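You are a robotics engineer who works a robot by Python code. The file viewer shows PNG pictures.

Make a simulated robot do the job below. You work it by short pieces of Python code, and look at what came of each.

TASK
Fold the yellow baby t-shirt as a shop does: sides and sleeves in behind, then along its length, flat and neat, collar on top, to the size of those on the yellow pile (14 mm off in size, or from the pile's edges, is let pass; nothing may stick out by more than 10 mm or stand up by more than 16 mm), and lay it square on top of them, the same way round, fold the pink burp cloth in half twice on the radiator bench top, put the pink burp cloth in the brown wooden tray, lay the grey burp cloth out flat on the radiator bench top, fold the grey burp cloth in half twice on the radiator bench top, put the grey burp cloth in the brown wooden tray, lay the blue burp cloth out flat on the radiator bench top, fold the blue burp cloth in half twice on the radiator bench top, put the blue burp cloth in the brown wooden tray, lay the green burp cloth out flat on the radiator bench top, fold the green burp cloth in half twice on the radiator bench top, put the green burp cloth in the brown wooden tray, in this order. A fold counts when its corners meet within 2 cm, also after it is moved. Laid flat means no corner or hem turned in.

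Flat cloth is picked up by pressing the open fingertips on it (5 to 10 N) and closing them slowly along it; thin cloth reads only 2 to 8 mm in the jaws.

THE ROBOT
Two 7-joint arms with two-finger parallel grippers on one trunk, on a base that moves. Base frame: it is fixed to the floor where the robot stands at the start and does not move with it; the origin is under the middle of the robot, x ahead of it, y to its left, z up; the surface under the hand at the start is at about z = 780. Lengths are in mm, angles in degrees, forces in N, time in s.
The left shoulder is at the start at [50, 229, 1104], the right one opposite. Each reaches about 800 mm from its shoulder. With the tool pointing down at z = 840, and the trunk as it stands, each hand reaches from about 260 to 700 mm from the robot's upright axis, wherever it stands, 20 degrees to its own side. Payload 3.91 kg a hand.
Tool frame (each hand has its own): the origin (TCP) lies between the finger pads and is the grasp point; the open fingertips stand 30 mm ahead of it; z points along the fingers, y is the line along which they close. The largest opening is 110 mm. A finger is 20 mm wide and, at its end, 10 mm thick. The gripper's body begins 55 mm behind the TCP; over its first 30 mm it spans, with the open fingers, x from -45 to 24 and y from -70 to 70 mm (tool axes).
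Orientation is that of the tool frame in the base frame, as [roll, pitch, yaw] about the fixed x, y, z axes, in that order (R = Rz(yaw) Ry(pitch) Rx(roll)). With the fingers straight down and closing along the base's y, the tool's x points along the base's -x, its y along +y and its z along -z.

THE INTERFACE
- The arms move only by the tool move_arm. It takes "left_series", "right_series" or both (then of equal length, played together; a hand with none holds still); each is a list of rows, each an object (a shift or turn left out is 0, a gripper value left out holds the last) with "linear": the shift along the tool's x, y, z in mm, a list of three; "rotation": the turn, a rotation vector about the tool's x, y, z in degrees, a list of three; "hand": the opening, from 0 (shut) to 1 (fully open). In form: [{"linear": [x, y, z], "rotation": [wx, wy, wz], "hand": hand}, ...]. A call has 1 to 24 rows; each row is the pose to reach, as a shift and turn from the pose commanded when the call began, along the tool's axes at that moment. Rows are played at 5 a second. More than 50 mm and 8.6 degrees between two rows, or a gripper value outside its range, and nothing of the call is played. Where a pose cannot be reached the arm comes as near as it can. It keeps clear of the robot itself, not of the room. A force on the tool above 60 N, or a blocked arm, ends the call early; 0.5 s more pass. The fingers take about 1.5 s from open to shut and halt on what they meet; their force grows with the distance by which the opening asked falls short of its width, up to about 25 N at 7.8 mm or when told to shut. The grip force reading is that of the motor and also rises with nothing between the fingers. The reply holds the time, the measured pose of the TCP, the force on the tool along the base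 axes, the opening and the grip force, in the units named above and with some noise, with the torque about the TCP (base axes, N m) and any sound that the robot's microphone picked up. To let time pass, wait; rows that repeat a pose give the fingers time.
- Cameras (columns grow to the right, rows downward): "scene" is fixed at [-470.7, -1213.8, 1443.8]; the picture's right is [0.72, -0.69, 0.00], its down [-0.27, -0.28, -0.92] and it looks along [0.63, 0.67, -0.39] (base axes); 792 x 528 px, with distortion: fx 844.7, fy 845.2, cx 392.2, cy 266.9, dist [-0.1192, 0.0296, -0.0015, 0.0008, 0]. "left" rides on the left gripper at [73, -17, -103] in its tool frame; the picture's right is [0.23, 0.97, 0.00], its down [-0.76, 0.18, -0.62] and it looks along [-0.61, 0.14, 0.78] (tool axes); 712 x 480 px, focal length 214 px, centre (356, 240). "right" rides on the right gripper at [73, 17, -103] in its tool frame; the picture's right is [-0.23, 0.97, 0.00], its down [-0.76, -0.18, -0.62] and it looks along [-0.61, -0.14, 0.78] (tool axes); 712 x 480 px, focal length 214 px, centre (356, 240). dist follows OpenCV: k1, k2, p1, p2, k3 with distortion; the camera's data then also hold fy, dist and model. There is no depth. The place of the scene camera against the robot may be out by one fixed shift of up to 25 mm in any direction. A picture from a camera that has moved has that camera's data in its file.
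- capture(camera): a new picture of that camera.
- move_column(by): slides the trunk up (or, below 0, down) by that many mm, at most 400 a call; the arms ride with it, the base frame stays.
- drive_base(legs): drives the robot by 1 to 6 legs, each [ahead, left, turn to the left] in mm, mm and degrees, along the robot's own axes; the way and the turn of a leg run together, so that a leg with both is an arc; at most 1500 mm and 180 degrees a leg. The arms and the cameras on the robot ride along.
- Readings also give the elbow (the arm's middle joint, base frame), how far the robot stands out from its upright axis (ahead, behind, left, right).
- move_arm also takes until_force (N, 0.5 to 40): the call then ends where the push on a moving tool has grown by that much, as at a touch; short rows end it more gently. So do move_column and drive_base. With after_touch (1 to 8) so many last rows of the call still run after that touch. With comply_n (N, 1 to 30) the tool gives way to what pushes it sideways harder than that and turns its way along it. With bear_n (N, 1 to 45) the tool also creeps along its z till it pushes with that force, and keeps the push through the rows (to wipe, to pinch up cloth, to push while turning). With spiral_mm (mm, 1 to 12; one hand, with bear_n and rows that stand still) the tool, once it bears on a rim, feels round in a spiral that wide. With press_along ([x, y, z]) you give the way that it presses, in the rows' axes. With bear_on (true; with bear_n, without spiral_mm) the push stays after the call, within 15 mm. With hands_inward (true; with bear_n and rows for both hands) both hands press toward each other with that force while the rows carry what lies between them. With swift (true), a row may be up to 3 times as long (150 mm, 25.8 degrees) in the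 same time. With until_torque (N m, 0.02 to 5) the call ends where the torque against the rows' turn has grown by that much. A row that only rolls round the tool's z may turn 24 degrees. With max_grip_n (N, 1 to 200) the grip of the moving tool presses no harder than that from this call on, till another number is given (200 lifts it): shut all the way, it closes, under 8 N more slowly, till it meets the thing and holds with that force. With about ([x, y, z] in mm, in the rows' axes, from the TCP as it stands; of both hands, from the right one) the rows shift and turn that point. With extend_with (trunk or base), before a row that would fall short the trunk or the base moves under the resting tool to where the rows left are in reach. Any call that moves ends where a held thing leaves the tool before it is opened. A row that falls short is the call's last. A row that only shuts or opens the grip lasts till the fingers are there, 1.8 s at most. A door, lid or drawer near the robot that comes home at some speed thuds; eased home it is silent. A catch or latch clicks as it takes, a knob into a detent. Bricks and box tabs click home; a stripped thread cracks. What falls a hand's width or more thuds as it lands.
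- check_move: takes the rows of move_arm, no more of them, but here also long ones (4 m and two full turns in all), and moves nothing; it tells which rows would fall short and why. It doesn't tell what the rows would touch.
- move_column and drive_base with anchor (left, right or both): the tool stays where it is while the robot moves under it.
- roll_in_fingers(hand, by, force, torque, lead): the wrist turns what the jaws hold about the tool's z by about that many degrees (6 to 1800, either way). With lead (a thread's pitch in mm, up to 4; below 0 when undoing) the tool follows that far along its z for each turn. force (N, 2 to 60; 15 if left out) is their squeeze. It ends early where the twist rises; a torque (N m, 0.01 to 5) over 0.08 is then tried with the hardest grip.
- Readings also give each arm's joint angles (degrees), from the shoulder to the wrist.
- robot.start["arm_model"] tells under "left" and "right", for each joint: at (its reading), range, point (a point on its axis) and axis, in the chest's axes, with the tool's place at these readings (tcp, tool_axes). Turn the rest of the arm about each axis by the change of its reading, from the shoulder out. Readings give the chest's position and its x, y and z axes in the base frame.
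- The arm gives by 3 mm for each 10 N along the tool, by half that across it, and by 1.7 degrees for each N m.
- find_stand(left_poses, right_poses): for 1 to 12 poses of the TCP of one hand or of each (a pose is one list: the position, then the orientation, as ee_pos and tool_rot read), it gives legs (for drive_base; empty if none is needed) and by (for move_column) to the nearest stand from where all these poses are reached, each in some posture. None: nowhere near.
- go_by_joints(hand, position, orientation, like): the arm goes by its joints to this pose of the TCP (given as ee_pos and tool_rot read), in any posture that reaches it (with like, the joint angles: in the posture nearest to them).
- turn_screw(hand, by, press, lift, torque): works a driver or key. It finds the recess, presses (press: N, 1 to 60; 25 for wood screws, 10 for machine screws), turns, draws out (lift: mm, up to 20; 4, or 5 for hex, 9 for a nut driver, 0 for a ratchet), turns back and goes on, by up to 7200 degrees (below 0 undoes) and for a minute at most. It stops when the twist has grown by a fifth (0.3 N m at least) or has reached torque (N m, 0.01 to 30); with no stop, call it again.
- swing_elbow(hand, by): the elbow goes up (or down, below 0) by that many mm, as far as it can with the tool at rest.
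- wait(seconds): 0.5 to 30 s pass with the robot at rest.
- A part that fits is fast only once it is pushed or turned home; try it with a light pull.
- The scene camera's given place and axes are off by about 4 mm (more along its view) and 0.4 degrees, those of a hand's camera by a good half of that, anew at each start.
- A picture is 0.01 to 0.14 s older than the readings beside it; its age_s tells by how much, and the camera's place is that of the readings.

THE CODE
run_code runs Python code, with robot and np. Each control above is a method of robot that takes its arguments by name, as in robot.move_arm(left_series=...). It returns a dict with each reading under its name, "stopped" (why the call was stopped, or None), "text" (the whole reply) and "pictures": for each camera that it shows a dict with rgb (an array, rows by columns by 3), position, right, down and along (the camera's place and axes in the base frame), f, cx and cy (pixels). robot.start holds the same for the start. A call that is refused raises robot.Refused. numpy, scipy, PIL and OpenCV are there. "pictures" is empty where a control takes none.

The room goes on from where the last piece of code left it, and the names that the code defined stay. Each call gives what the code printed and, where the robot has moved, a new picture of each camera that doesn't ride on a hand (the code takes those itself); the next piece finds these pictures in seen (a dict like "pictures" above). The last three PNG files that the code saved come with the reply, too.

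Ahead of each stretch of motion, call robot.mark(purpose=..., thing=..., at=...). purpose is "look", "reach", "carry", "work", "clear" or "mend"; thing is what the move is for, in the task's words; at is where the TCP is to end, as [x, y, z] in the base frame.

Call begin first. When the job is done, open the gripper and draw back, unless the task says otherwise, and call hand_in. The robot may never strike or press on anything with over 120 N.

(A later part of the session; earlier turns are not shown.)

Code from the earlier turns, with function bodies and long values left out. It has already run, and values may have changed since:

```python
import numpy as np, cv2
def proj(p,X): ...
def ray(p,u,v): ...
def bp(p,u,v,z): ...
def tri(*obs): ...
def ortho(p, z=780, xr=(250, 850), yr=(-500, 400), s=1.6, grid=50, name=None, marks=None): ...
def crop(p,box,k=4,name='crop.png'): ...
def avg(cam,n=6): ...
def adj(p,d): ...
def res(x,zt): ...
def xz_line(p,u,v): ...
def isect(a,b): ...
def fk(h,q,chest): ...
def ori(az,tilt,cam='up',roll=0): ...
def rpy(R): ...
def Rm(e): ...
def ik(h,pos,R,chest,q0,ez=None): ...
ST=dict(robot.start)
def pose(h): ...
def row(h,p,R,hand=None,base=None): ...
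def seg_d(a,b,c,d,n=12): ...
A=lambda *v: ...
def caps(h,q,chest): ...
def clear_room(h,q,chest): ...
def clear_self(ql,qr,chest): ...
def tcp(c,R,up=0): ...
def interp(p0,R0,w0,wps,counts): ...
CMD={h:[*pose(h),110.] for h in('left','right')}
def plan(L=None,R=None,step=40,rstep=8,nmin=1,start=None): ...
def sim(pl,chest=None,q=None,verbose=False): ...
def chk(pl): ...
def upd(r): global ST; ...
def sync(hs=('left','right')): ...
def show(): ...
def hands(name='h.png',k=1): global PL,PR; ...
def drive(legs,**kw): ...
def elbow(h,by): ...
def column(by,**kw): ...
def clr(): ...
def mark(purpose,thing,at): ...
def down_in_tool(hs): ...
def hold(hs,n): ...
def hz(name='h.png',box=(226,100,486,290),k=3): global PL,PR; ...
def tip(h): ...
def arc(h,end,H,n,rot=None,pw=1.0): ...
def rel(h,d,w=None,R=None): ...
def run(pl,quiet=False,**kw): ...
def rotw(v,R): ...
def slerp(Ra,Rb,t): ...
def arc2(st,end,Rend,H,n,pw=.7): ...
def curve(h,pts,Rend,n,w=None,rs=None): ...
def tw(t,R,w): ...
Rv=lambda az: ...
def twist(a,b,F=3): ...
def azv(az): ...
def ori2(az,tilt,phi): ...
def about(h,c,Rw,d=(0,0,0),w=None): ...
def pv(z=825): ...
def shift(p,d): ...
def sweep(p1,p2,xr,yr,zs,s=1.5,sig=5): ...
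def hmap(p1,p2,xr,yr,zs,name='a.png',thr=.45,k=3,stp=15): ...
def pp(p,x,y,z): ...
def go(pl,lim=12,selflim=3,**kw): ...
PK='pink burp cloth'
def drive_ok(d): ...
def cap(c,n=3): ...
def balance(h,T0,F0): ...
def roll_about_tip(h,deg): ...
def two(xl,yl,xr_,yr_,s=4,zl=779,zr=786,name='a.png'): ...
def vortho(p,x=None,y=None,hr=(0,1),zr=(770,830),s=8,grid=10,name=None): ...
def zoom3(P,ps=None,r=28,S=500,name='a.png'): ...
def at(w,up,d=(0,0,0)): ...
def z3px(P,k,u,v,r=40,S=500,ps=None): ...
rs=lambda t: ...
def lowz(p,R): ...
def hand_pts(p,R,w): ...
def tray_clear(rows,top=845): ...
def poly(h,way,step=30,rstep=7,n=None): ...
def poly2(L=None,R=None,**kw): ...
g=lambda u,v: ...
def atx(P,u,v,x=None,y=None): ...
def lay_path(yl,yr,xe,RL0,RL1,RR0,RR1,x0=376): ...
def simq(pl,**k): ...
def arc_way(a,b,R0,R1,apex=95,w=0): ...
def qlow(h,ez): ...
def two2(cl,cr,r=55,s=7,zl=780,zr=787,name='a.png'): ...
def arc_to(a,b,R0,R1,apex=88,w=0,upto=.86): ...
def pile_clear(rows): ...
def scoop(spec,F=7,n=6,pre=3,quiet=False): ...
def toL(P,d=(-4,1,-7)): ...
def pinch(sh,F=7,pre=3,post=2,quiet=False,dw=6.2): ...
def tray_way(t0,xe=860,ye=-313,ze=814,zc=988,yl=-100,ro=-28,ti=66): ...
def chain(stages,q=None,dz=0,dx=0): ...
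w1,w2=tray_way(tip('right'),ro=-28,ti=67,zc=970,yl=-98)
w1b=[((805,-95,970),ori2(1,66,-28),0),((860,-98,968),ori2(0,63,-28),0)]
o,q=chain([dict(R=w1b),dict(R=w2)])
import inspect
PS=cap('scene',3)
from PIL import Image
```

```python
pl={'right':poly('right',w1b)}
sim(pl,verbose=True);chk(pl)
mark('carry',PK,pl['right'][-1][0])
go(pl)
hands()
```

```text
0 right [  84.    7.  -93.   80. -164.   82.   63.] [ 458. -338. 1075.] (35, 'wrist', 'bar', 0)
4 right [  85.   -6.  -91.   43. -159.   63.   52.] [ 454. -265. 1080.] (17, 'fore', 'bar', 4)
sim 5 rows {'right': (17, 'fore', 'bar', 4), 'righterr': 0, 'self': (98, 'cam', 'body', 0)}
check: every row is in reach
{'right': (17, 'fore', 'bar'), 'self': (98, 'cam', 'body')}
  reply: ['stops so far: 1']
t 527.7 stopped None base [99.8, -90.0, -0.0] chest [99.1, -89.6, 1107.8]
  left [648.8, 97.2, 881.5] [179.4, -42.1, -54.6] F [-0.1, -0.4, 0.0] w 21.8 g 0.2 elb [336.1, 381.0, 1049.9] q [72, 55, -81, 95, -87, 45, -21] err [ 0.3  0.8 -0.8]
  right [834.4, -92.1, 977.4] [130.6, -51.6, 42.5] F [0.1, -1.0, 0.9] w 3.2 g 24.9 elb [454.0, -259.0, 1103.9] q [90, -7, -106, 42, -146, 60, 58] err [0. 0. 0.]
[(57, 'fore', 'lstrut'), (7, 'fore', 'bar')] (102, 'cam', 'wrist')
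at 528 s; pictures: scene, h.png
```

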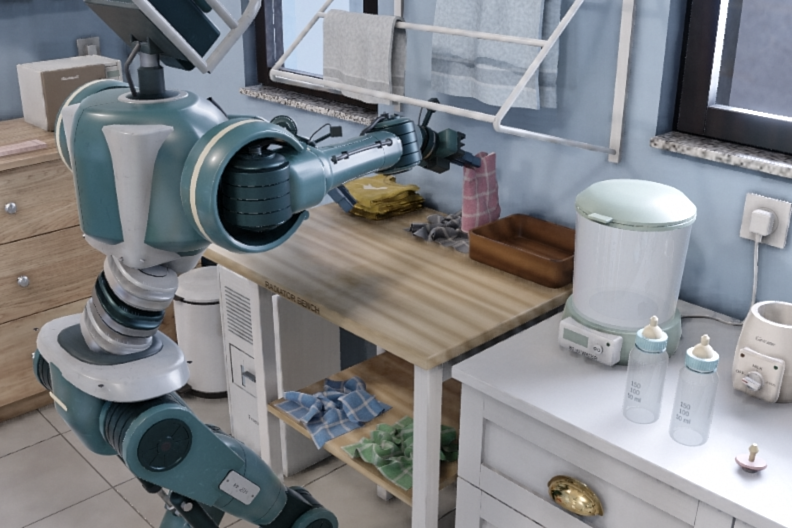

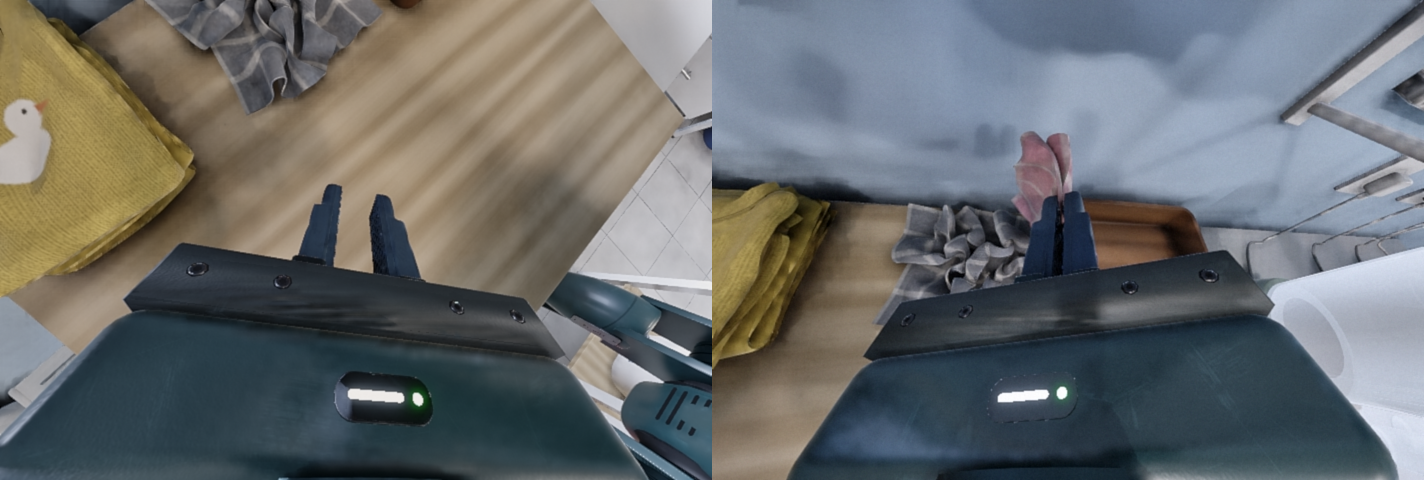

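```python
PS=cap('scene',3);crop(PS,(410,90,600,290),6,'c.png')
pl={'right':poly('right',w2)}
sim(pl,verbose=True);chk(pl);print(tray_clear(pl['right']))
q=np.array(ST['right_joint angles']);ch=np.array(ST['chest position'])
for i,(p,R,w) in enumerate(pl['right']):
    q,e,pts=ik('right',p,R,ch,q);print(i,(p+30*R[:,2]).round(),pts[3].round(),clear_room('right',q,ch))
```

```text
0 right [  91.   -2. -106.   48. -146.   61.   58.] [ 458. -289. 1109.] (3, 'fore', 'bar', 0)
4 right [  90.   12. -103.   55. -136.   58.   54.] [ 456. -365. 1102.] (8, 'fore', 'bar', 4)
8 right [  81.   18.  -90.   40. -110.   48.   30.] [ 446. -396. 1060.] (33, 'fore', 'rstrut', 8)
9 right [  78.   17.  -86.   33. -104.   46.   21.] [ 444. -392. 1045.] (40, 'wrist', 'rstrut', 9)
sim 10 rows {'right': (0, 'fore', 'bar', 2), 'righterr': 0, 'self': (129, 'cam', 'wrist', 0)}
check: every row is in reach
(np.float64(12.1), 9, [774.0, -377.0, 852.0])
0 [ 860. -128.  964.] [ 458. -289. 1109.] (3, 'fore', 'bar')
1 [ 860. -156.  960.] [ 460. -313. 1112.] (2, 'fore', 'bar')
2 [ 860. -182.  952.] [ 459. -334. 1113.] (0, 'fore', 'bar')
3 [ 860. -206.  937.] [ 458. -351. 1108.] (3, 'fore', 'bar')
4 [ 860. -229.  919.] [ 456. -365. 1102.] (8, 'fore', 'bar')
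5 [ 860. -250.  900.] [ 453. -380. 1094.] (14, 'fore', 'bar')
6 [ 860. -269.  878.] [ 450. -391. 1083.] (24, 'fore', 'bar')
7 [ 860. -286.  857.] [ 448. -397. 1072.] (28, 'fore', 'rstrut')
8 [ 860. -301.  838.] [ 446. -396. 1060.] (33, 'fore', 'rstrut')
9 [ 860. -313.  814.] [ 444. -392. 1045.] (40, 'wrist', 'rstrut')
at 529 s; pictures: scene, c.png
```

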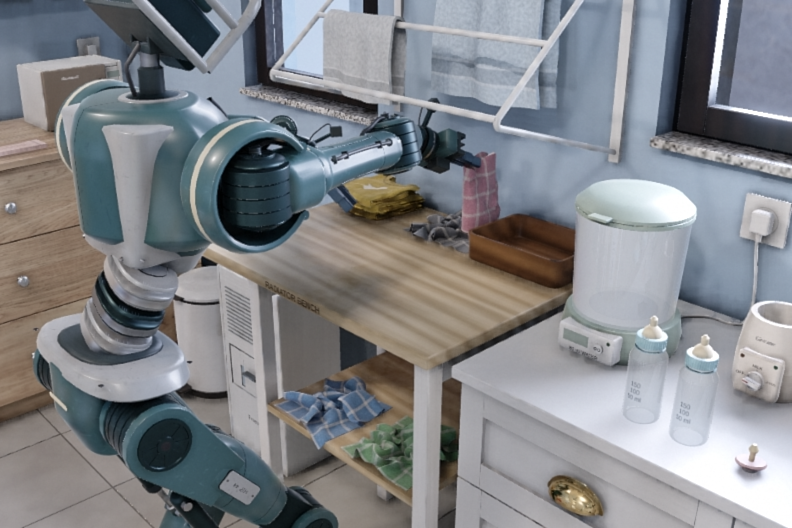

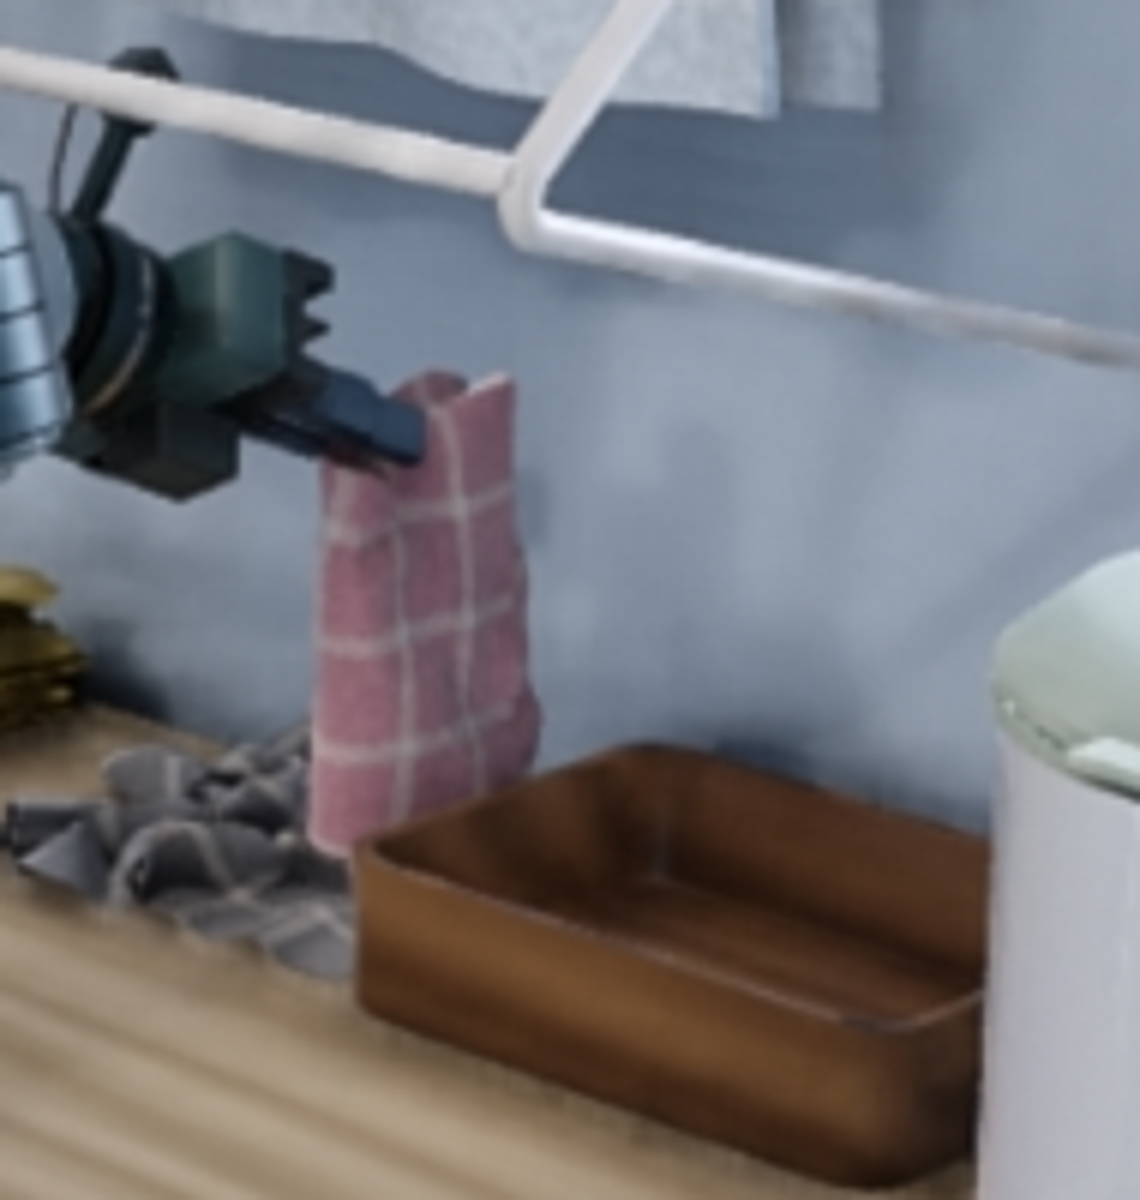

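```python
ch=np.array(ST['chest position'])
for dz in(-50,-80,-110):
    q={h:np.array(ST[h+'_joint angles']) for h in('left','right')}
    for s in np.linspace(0,1,6)[1:]:
        c2=ch+[0,0,dz*s]
        for h in q: q[h],e,pts=ik(h,CMD[h][0],CMD[h][1],c2,q[h])
    print(dz,pts[3].round(),q['right'].round(),q['left'].round(),clear_room('right',q['right'],c2));sim(pl,chest=c2,q=q)
```

```text
-50 [ 454. -263. 1080.] [  95.   -7. -103.   43. -142.   62.   53.] [ 77.  55. -79.  98. -85.  51. -18.] (18, 'fore', 'bar')
sim 10 rows {'right': (12, 'fore', 'bar', 2), 'righterr': 0, 'self': (127, 'cam', 'wrist', 0)}
-80 [ 453. -263. 1065.] [  98.   -7. -102.   43. -140.   63.   50.] [ 80.  56. -77.  98. -84.  54. -17.] (22, 'cam', 'towel')
sim 10 rows {'right': (18, 'cam', 'towel', 2), 'righterr': 0, 'self': (127, 'cam', 'wrist', 0)}
-110 [ 450. -261. 1049.] [ 100.   -7. -100.   42. -138.   64.   47.] [ 83.  55. -76.  98. -82.  58. -16.] (22, 'cam', 'towel')
sim 10 rows {'right': (18, 'cam', 'towel', 2), 'righterr': 0, 'self': (127, 'cam', 'wrist', 0)}
at 529 s; pictures: none, as the robot has not moved
```

```python
mark('carry',PK,(843,-312,838))
column(-80,anchor='both');clr()
pl={'right':poly('right',w2)}
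sim(pl);print(tray_clear(pl['right']))
go({'right':pl['right'][:5]})
PS=cap('scene',3);crop(PS,(430,110,620,310),5,'c.png');hands()
```

```text
t 530.7 stopped None base [99.9, -89.9, -0.0] chest [99.5, -89.4, 1029.8]
  left [648.6, 97.2, 881.9] [179.4, -42.2, -54.5] F [-0.1, -0.3, -0.2] w 21.8 g 0.1 elb [338.1, 383.9, 1000.0] q [80, 56, -78, 98, -84, 54, -17] err [0. 0. 0.]
  right [833.6, -91.9, 978.1] [130.8, -51.5, 42.3] F [0.2, -0.9, 0.8] w 3.2 g 24.4 elb [452.9, -263.9, 1064.8] q [97, -6, -101, 44, -141, 64, 50] err [0. 0. 0.]
[(57, 'wrist', 'lstrut'), (21, 'cam', 'towel')] (102, 'cam', 'wrist')
sim 10 rows {'right': (18, 'cam', 'towel', 2), 'righterr': 0, 'self': (129, 'cam', 'wrist', 0)}
(np.float64(12.1), 9, [774.0, -377.0, 852.0])
{'right': (18, 'cam', 'towel'), 'self': (129, 'cam', 'wrist')}
  reply: ['stops so far: 1']
t 532.8 stopped None base [99.9, -89.9, -0.0] chest [99.4, -89.4, 1029.8]
  left [648.6, 97.2, 881.4] [179.4, -42.1, -54.5] F [0.0, -0.4, -0.1] w 21.8 g 0.1 elb [338.1, 383.9, 1000.0] q [80, 56, -78, 98, -84, 54, -17] err [ 0.   0.  -0.5]
  right [837.3, -222.4, 935.8] [150.1, -46.9, 22.9] F [0.3, -0.9, 0.6] w 3.2 g 24.7 elb [455.0, -370.0, 1056.0] q [95, 13, -97, 56, -132, 63, 46] err [ 0.6  0.2 -1.3]
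[(57, 'wrist', 'lstrut'), (29, 'cam', 'towel')] (231, 'cam', 'wrist')
at 533 s; pictures: scene, c.png, h.png
```

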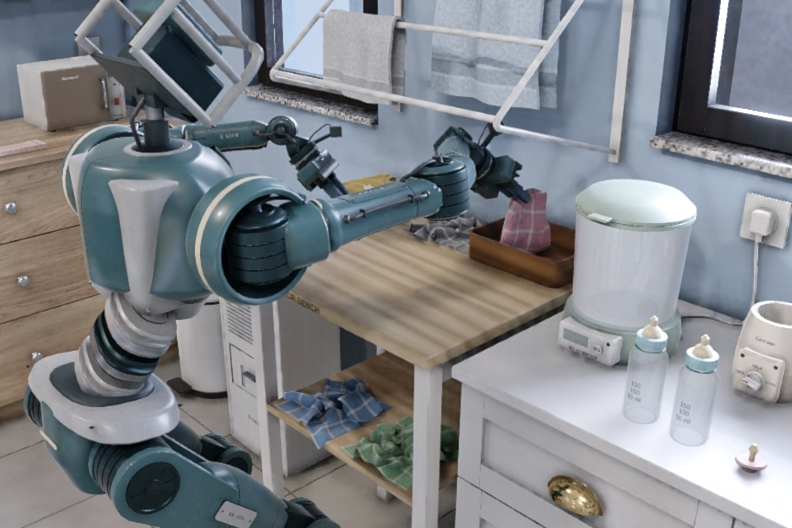

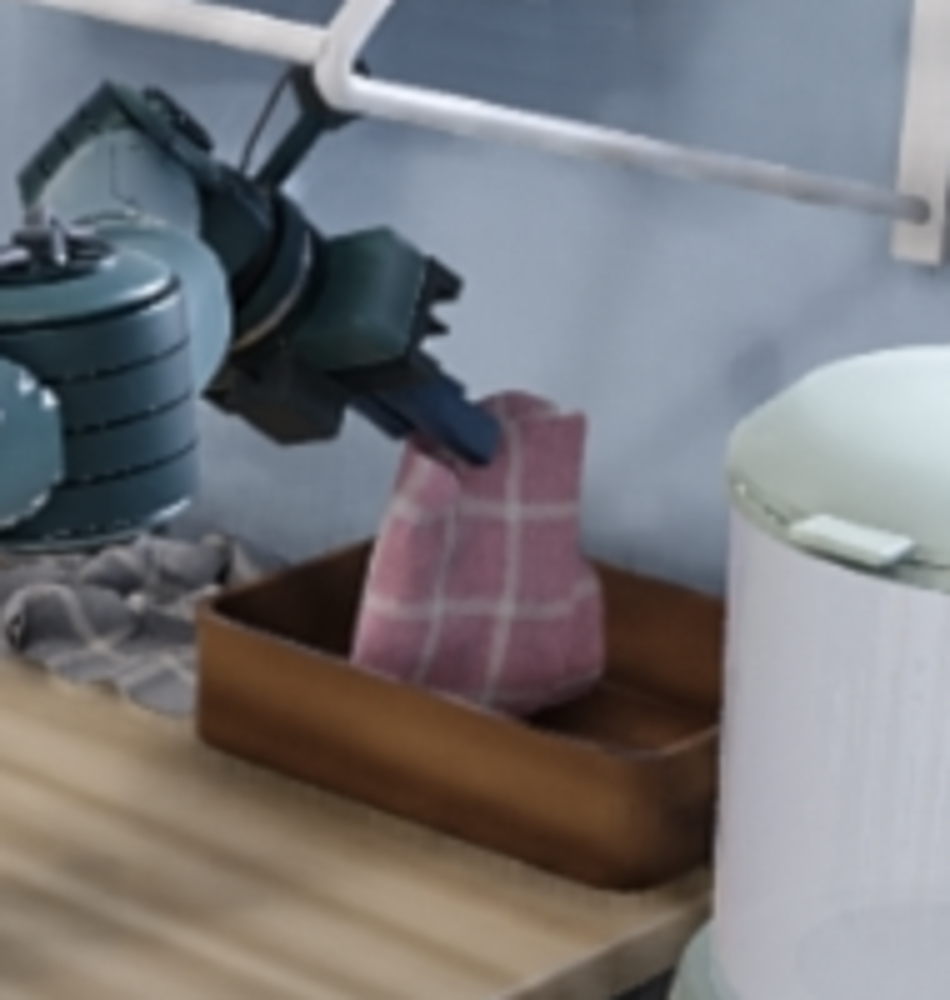

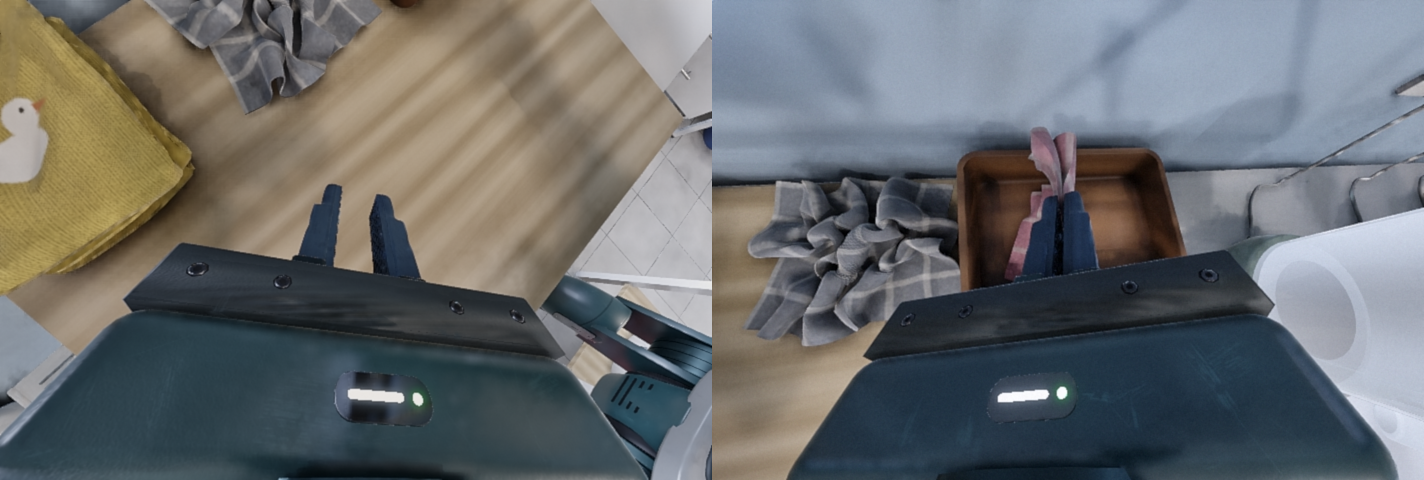

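```python
PR=cap('right',4);crop(PR,(240,110,480,300),5,'c.png')
for uv in [(297,277),(305,225),(322,195),(335,188)]: print(uv,bp(PR,*uv,793).round() if True else '')
```

```text
(297, 277) [ 828. -176.  793.]
(305, 225) [ 892. -190.  793.]
(322, 195) [ 932. -216.  793.]
(335, 188) [ 941. -234.  793.]
at 533 s; pictures: c.png
```

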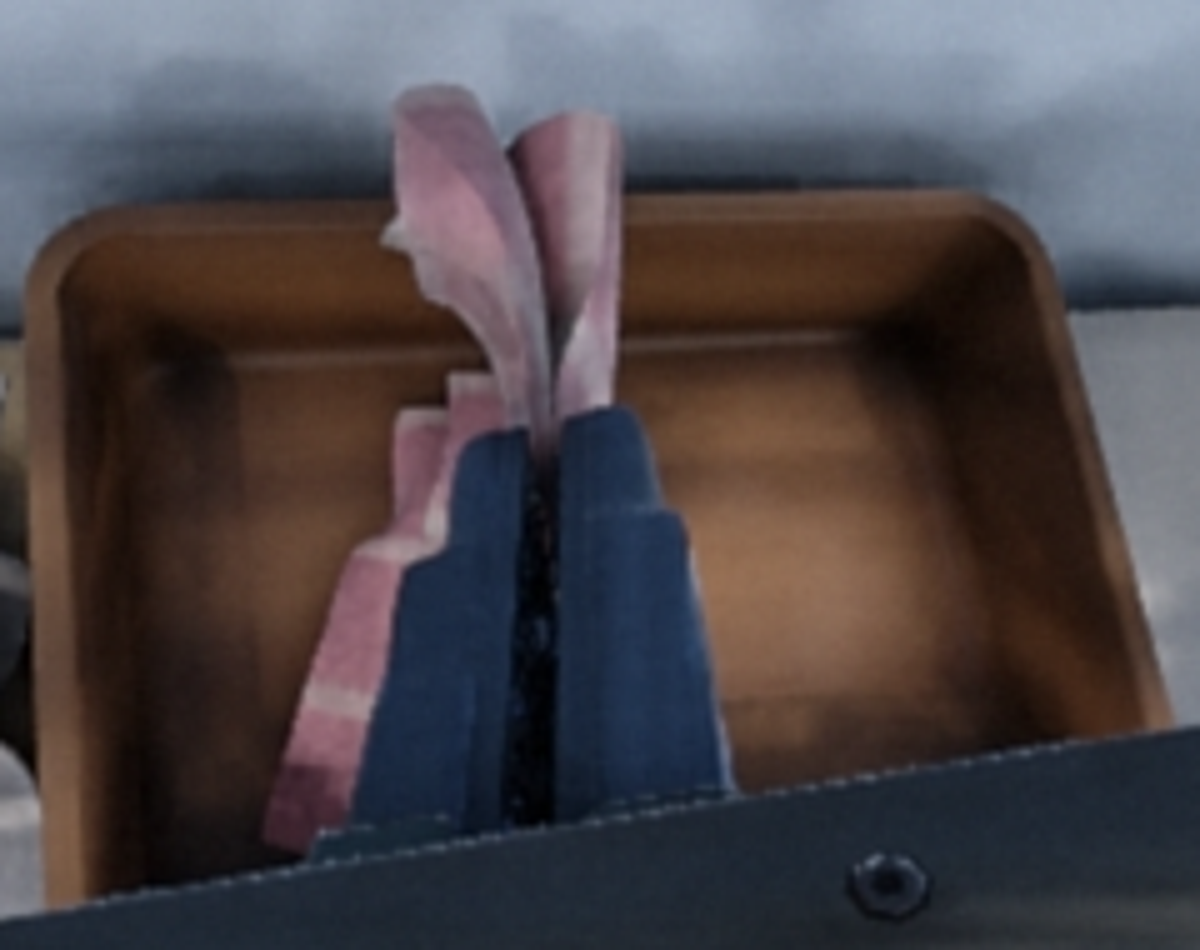

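```python
for ye,ro,ti in[(-313,5,35),(-325,0,35),(-325,-4,35),(-332,-4,35),(-328,0,32),(-330,-3,38)]:
    w3=[((860,ye+40,868),ori2(0,42,ro-11),0),((860,ye+8,830),ori2(0,ti+1,ro-2),0),((860,ye,814),ori2(0,ti,ro),0)]
    pl={'right':poly('right',w3,step=22)};print(ye,ro,ti,tray_clear(pl['right']),tray_clear([(pl['right'][-1][0],pl['right'][-1][1],26)]));sim(pl)
```

```text
-313 5 35 (np.float64(12.1), 6, [774.0, -377.0, 852.0]) (np.float64(12.1), 0, [774.0, -377.0, 852.0])
sim 7 rows {'right': (34, 'fore', 'bar', 0), 'righterr': 0, 'self': (243, 'fing', 'body', 0)}
-325 0 35 (np.float64(16.0), 6, [774.0, -255.0, 858.0]) (np.float64(15.8), 0, [826.0, -352.0, 845.0])
sim 7 rows {'right': (34, 'fore', 'bar', 0), 'righterr': 0, 'self': (245, 'fing', 'body', 0)}
-325 -4 35 (np.float64(12.4), 6, [774.0, -252.0, 853.0]) (np.float64(12.4), 0, [774.0, -252.0, 853.0])
sim 7 rows {'right': (34, 'fore', 'bar', 0), 'righterr': 0, 'self': (244, 'fing', 'body', 0)}
-332 -4 35 (np.float64(12.4), 6, [774.0, -259.0, 853.0]) (np.float64(11.2), 0, [826.0, -357.0, 847.0])
sim 7 rows {'right': (34, 'fore', 'bar', 0), 'righterr': 0, 'self': (245, 'fing', 'body', 0)}
-328 0 32 (np.float64(18.7), 6, [777.0, -258.0, 862.0]) (np.float64(12.9), 0, [828.0, -355.0, 847.0])
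sim 7 rows {'right': (30, 'wrist', 'rstrut', 5), 'righterr': 0, 'self': (246, 'fing', 'body', 0)}
-330 -3 38 (np.float64(11.4), 6, [780.0, -258.0, 856.0]) (np.float64(11.4), 0, [780.0, -258.0, 856.0])
sim 7 rows {'right': (34, 'fore', 'bar', 0), 'righterr': 0, 'self': (245, 'fing', 'body', 0)}
at 533 s; pictures: none, as the robot has not moved
```

```python
ye,ro,ti=-326,0,35
w3=[((860,ye+40,868),ori2(0,42,ro-11),0),((860,ye+8,830),ori2(0,ti+1,ro-2),0),((860,ye,814),ori2(0,ti,ro),0)]
pl={'right':poly('right',w3,step=22)}
mark('carry',PK,pl['right'][-1][0]);go(pl)
PR=cap('right',4);crop(PR,(130,80,480,320),4,'c.png')
```

```text
{'right': (34, 'fore', 'bar'), 'self': (245, 'fing', 'body')}
  reply: ['stops so far: 1']
t 535.2 stopped None base [99.9, -90.0, -0.0] chest [99.5, -89.6, 1029.8]
  left [648.6, 97.0, 881.4] [179.4, -42.1, -54.5] F [-0.2, -0.3, 0.1] w 21.8 g 0.1 elb [338.1, 383.9, 1000.0] q [80, 56, -78, 98, -84, 54, -17] err [ 0.  -0.2 -0.5]
  right [843.2, -326.2, 837.8] [-179.8, -35.3, -0.1] F [0.2, -0.8, 0.5] w 3.2 g 25.6 elb [444.9, -410.9, 1005.0] q [85, 21, -86, 41, -109, 55, 25] err [ 0.4 -0.2 -0.8]
[(57, 'wrist', 'lstrut'), (41, 'wrist', 'rstrut')] (332, 'fing', 'body')
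at 535 s; pictures: scene, c.png
```

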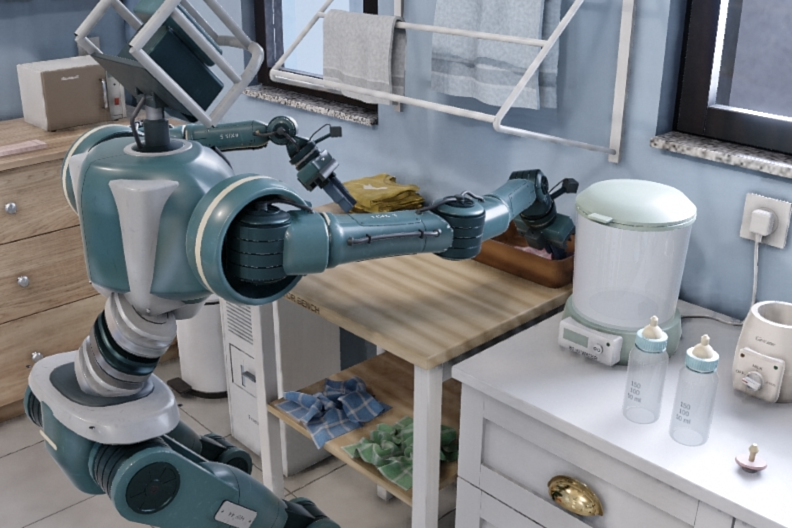

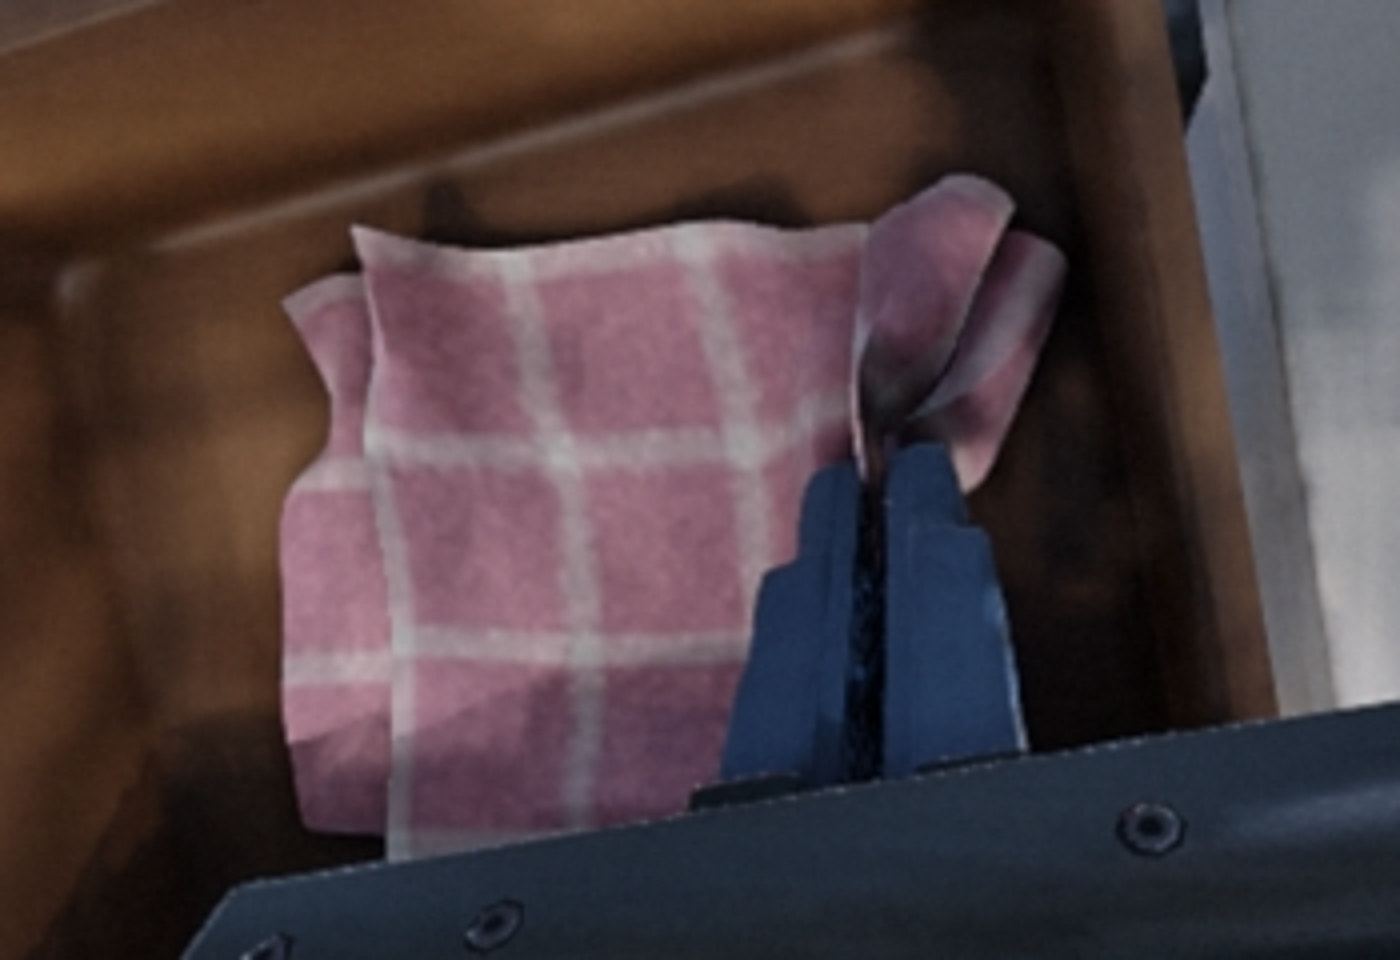

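```python
def px(u,v,box,k): return (box[0]+u/k,box[1]+v/k)
box=(130,80,480,320)
for nm,(u,v),zs in[('top corner',(353,226),(800,806,812)),('low corner',(283,302),(793,797,801)),('top edge mid',(400,650),(800,805)),('low edge mid',(284,665),(797,801)),('low near',(303,828),(795,799)),('top near',(390,860),(800,805))]:
    print(nm,[bp(PR,*px(u,v,box,4),z).round().tolist() for z in zs])
ortho(PR,799,(790,970),(-375,-135),5,20,'o.png')
```

```text
top corner [[940.0, -225.0, 800.0], [937.0, -230.0, 806.0], [933.0, -234.0, 812.0]]
low corner [[933.0, -200.0, 793.0], [931.0, -203.0, 797.0], [929.0, -207.0, 801.0]]
top edge mid [[853.0, -216.0, 800.0], [853.0, -220.0, 805.0]]
low edge mid [[855.0, -185.0, 797.0], [855.0, -189.0, 801.0]]
low near [[819.0, -179.0, 795.0], [819.0, -183.0, 799.0]]
top near [[810.0, -203.0, 800.0], [811.0, -207.0, 805.0]]
at 535 s; pictures: o.png
```

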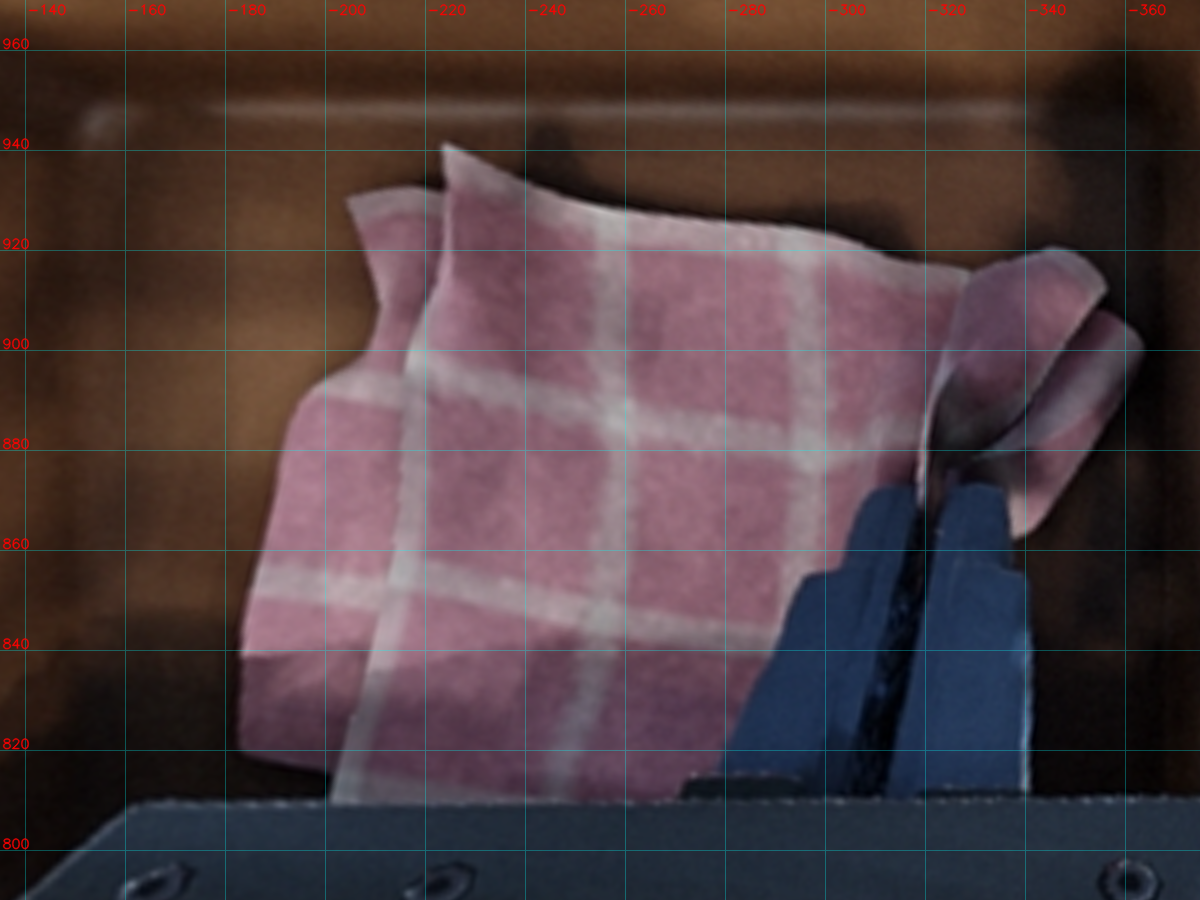

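```python
im=Image.open('s.png').crop((810,370,960,530)).resize((1050,1120),Image.BICUBIC);im.save('c2.png')
PR_hold=PR
crop(PR,(180,115,270,215),11,'c.png')
```

```text
at 535 s; pictures: c2.png, c.png
```

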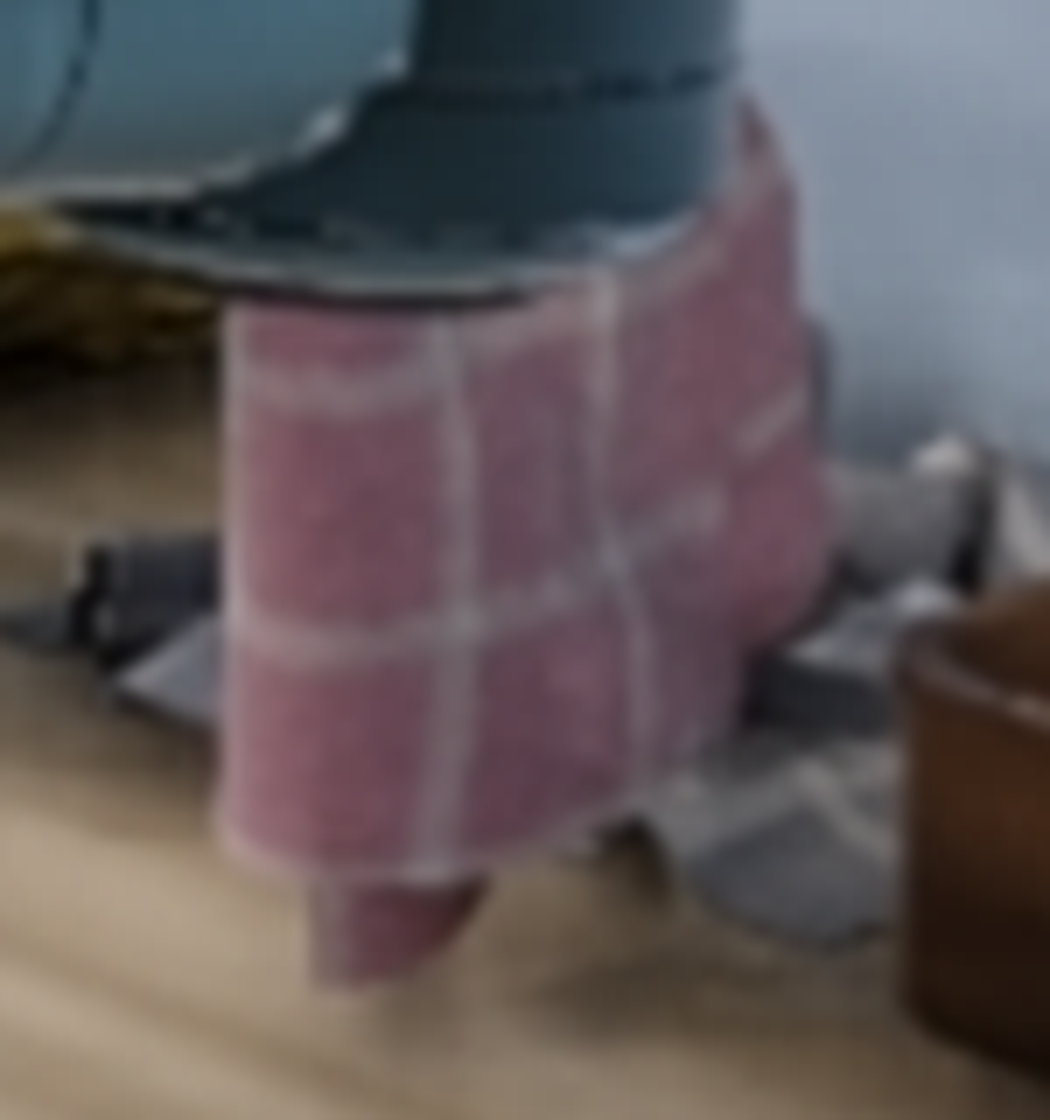

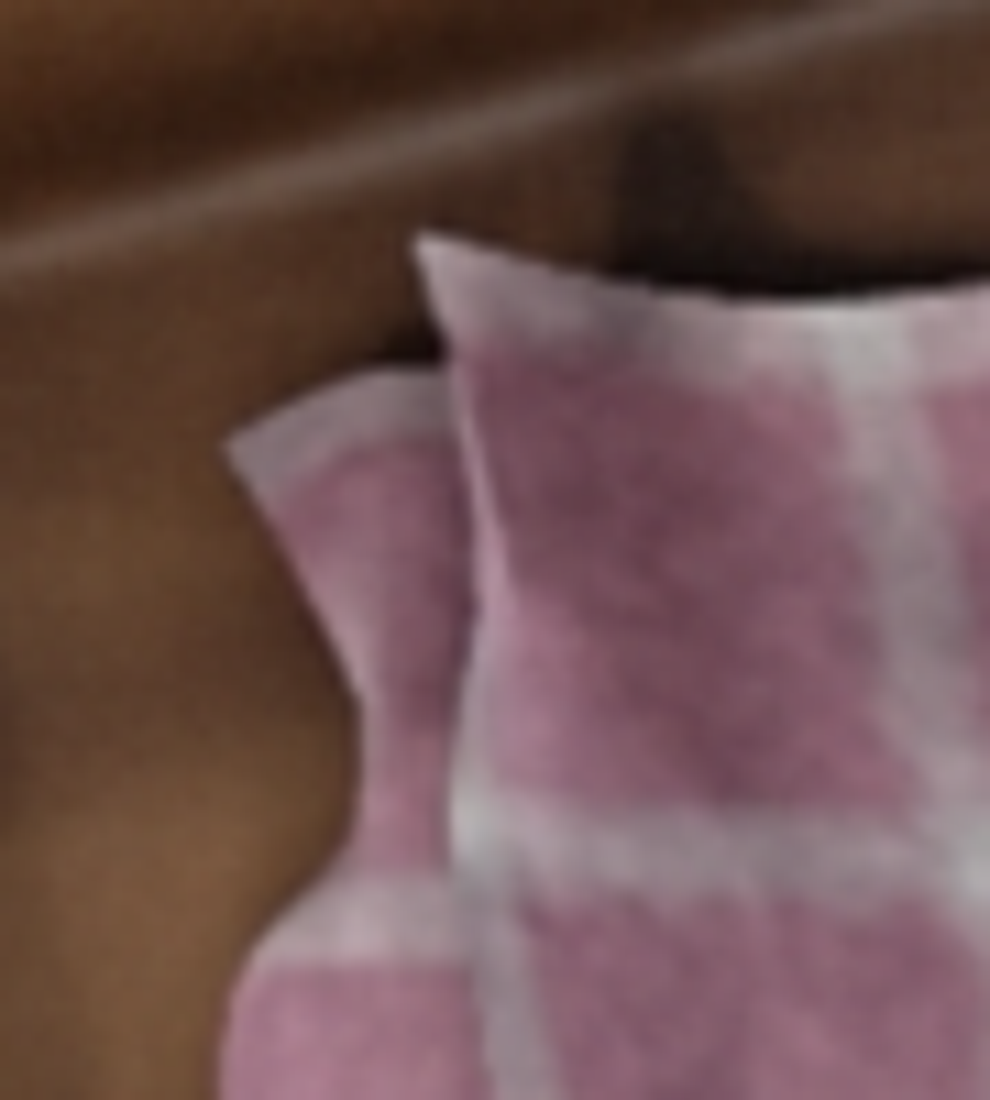

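```python
R=CMD['right'][1];t=tip('right')
mark('clear',PK,(800,-300,900))
pl={'right':[(CMD['right'][0]+A(0,0,0),R,14),(CMD['right'][0]+A(0,1,1),R,22),(CMD['right'][0]+A(-1,2,4),R,24)]}
go(pl,quiet=True)
way=[((848,-322,838),ori2(0,35,0),24),((835,-290,868),ori2(0,32,0),24),((850,-215,872),ori2(0,28,0),24)]
pl={'right':poly('right',way)};print(tray_clear(pl['right']));go(pl)
PR=cap('right',4);crop(PR,(230,90,560,320),4,'c.png');ortho(PR,799,(790,970),(-375,-135),5,20,'o.png')
```

```text
{'right': (38, 'wrist', 'rstrut'), 'self': (329, 'fing', 'body')}
  reply: ['stops so far: 1']
(np.float64(24.7), 0, [829.0, -344.0, 850.0])
{'right': (17, 'fore', 'rstrut'), 'self': (244, 'fing', 'body')}
  reply: ['stops so far: 1']
t 542.4 stopped None base [99.8, -90.0, -0.0] chest [99.3, -89.7, 1029.8]
  left [648.5, 96.7, 881.5] [179.4, -42.1, -54.5] F [-0.1, -0.3, 0.2] w 21.8 g 0.1 elb [338.1, 383.9, 1000.0] q [80, 56, -78, 98, -84, 54, -17] err [-0.1 -0.5 -0.4]
  right [835.5, -214.7, 897.4] [179.9, -28.2, 0.1] F [0.3, -0.6, -0.2] w 23.5 g 0.1 elb [459.0, -302.8, 1045.0] q [92, 1, -85, 22, -105, 68, 23] err [-0.4  0.3 -1.1]
[(57, 'wrist', 'lstrut'), (29, 'fore', 'bar')] (244, 'fing', 'body')
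at 542 s; pictures: scene, c.png, o.png
```

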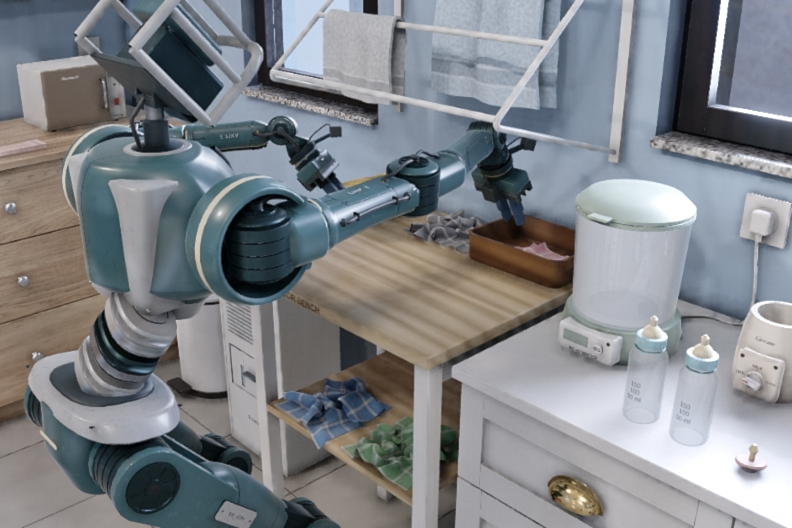

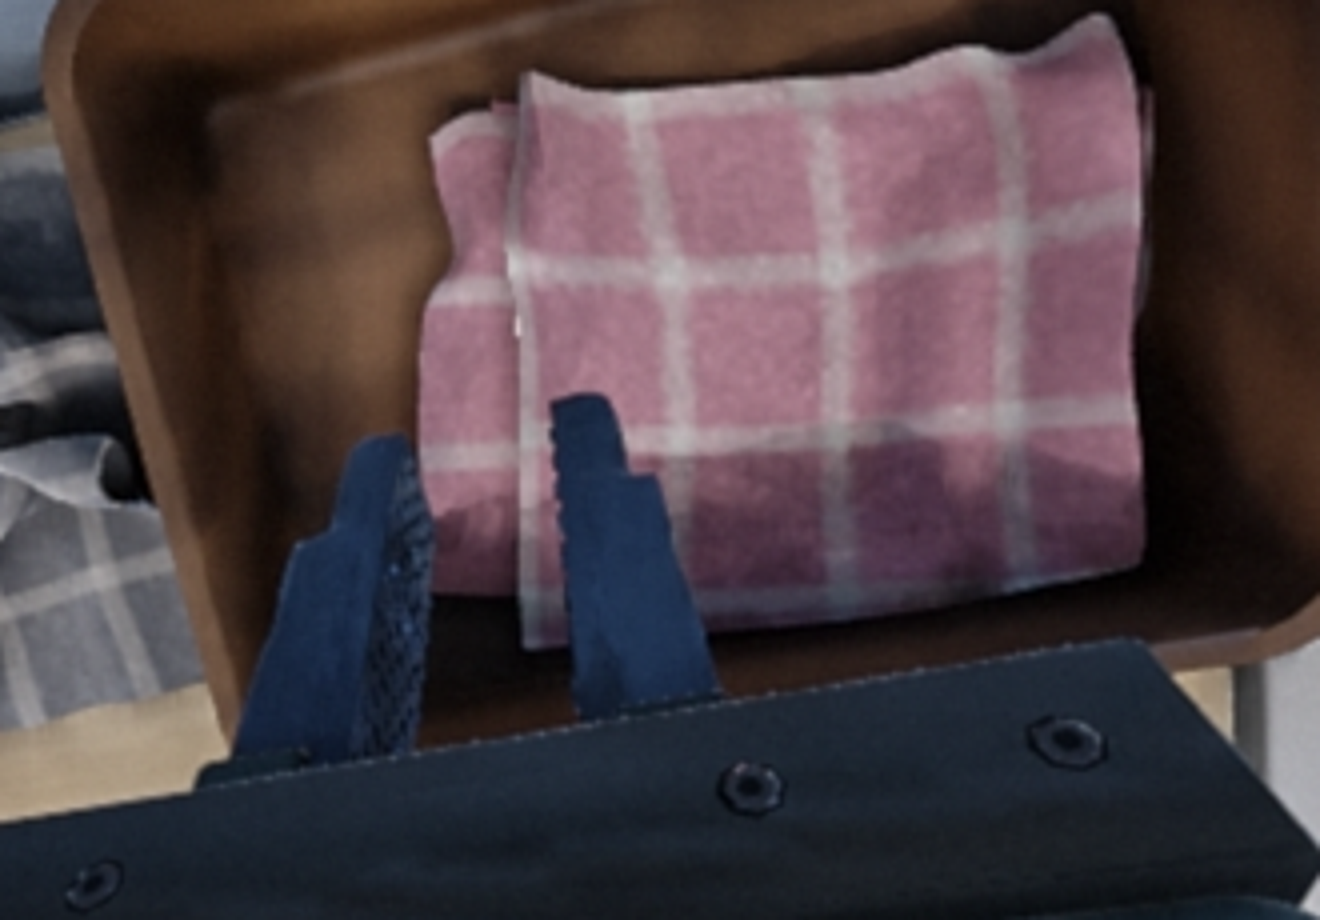

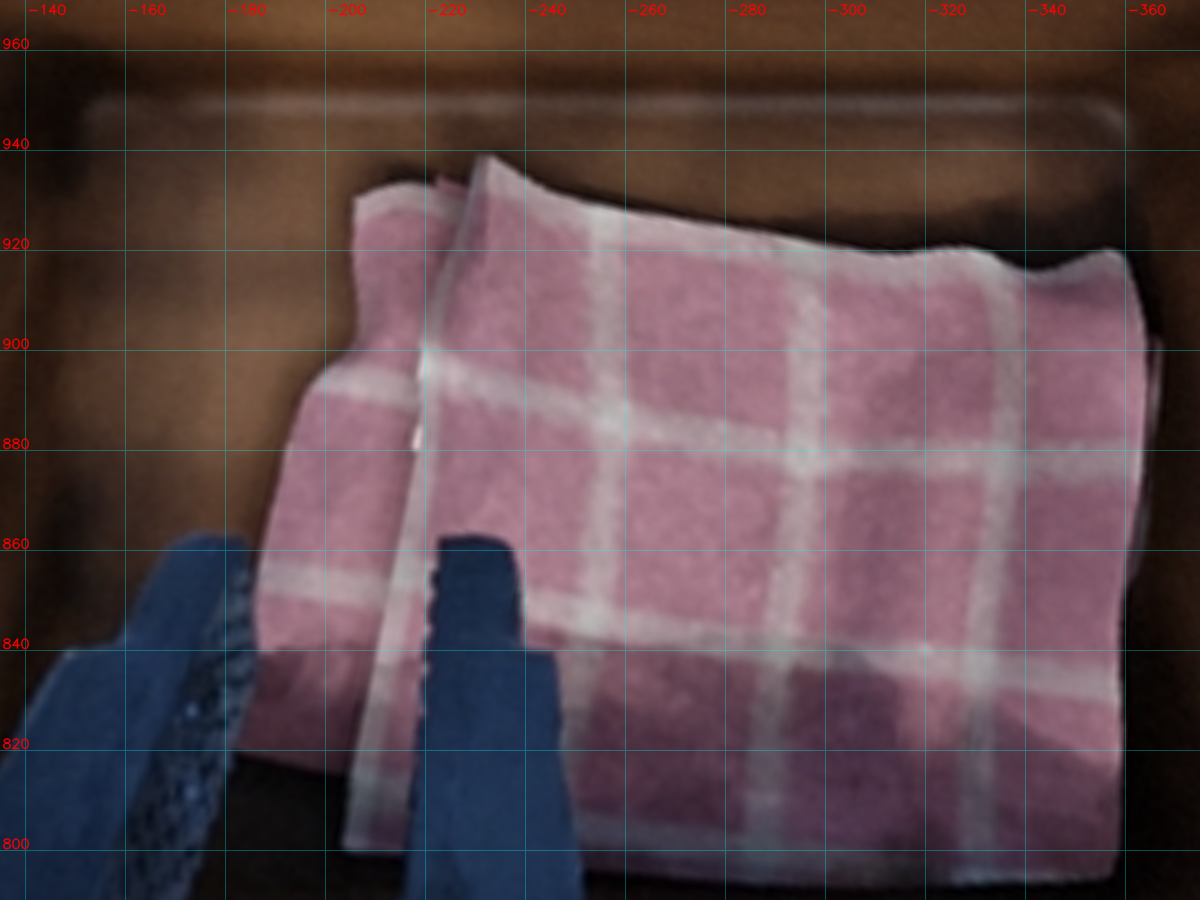

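```python
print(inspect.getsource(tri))
PR_b=PR
crop(PR,(325,95,385,175),14,'c.png')
bh=(180,115);kh=11
def P2(u,v): return (230+u/4,90+v/4)
def P1(u,v): return (180+u/11,115+v/11)
print('top',tri(PR_hold,P1(417,233),PR,P2(527,72)))
print('Bn',tri(PR_hold,P1(226,448),PR,P2(430,138)))
print('notch',tri(PR_hold,P1(350,850),PR,P2(452,265)))
print('Bn stripe',tri(PR_hold,P1(250,960),PR,P2(428,303)))
print('top stripe',tri(PR_hold,P1(455,820),PR,P2(508,263)))
```

```text
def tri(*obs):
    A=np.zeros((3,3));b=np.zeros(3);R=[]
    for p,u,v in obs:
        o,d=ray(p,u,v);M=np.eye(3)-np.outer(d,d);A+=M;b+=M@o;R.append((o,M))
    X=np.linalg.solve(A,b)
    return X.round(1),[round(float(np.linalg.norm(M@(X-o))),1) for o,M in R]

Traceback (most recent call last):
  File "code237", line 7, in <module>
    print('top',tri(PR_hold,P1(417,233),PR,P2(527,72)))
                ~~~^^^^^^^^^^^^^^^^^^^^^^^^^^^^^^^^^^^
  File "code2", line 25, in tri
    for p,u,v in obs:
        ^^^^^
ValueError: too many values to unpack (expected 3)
at 542 s; pictures: c.png
```

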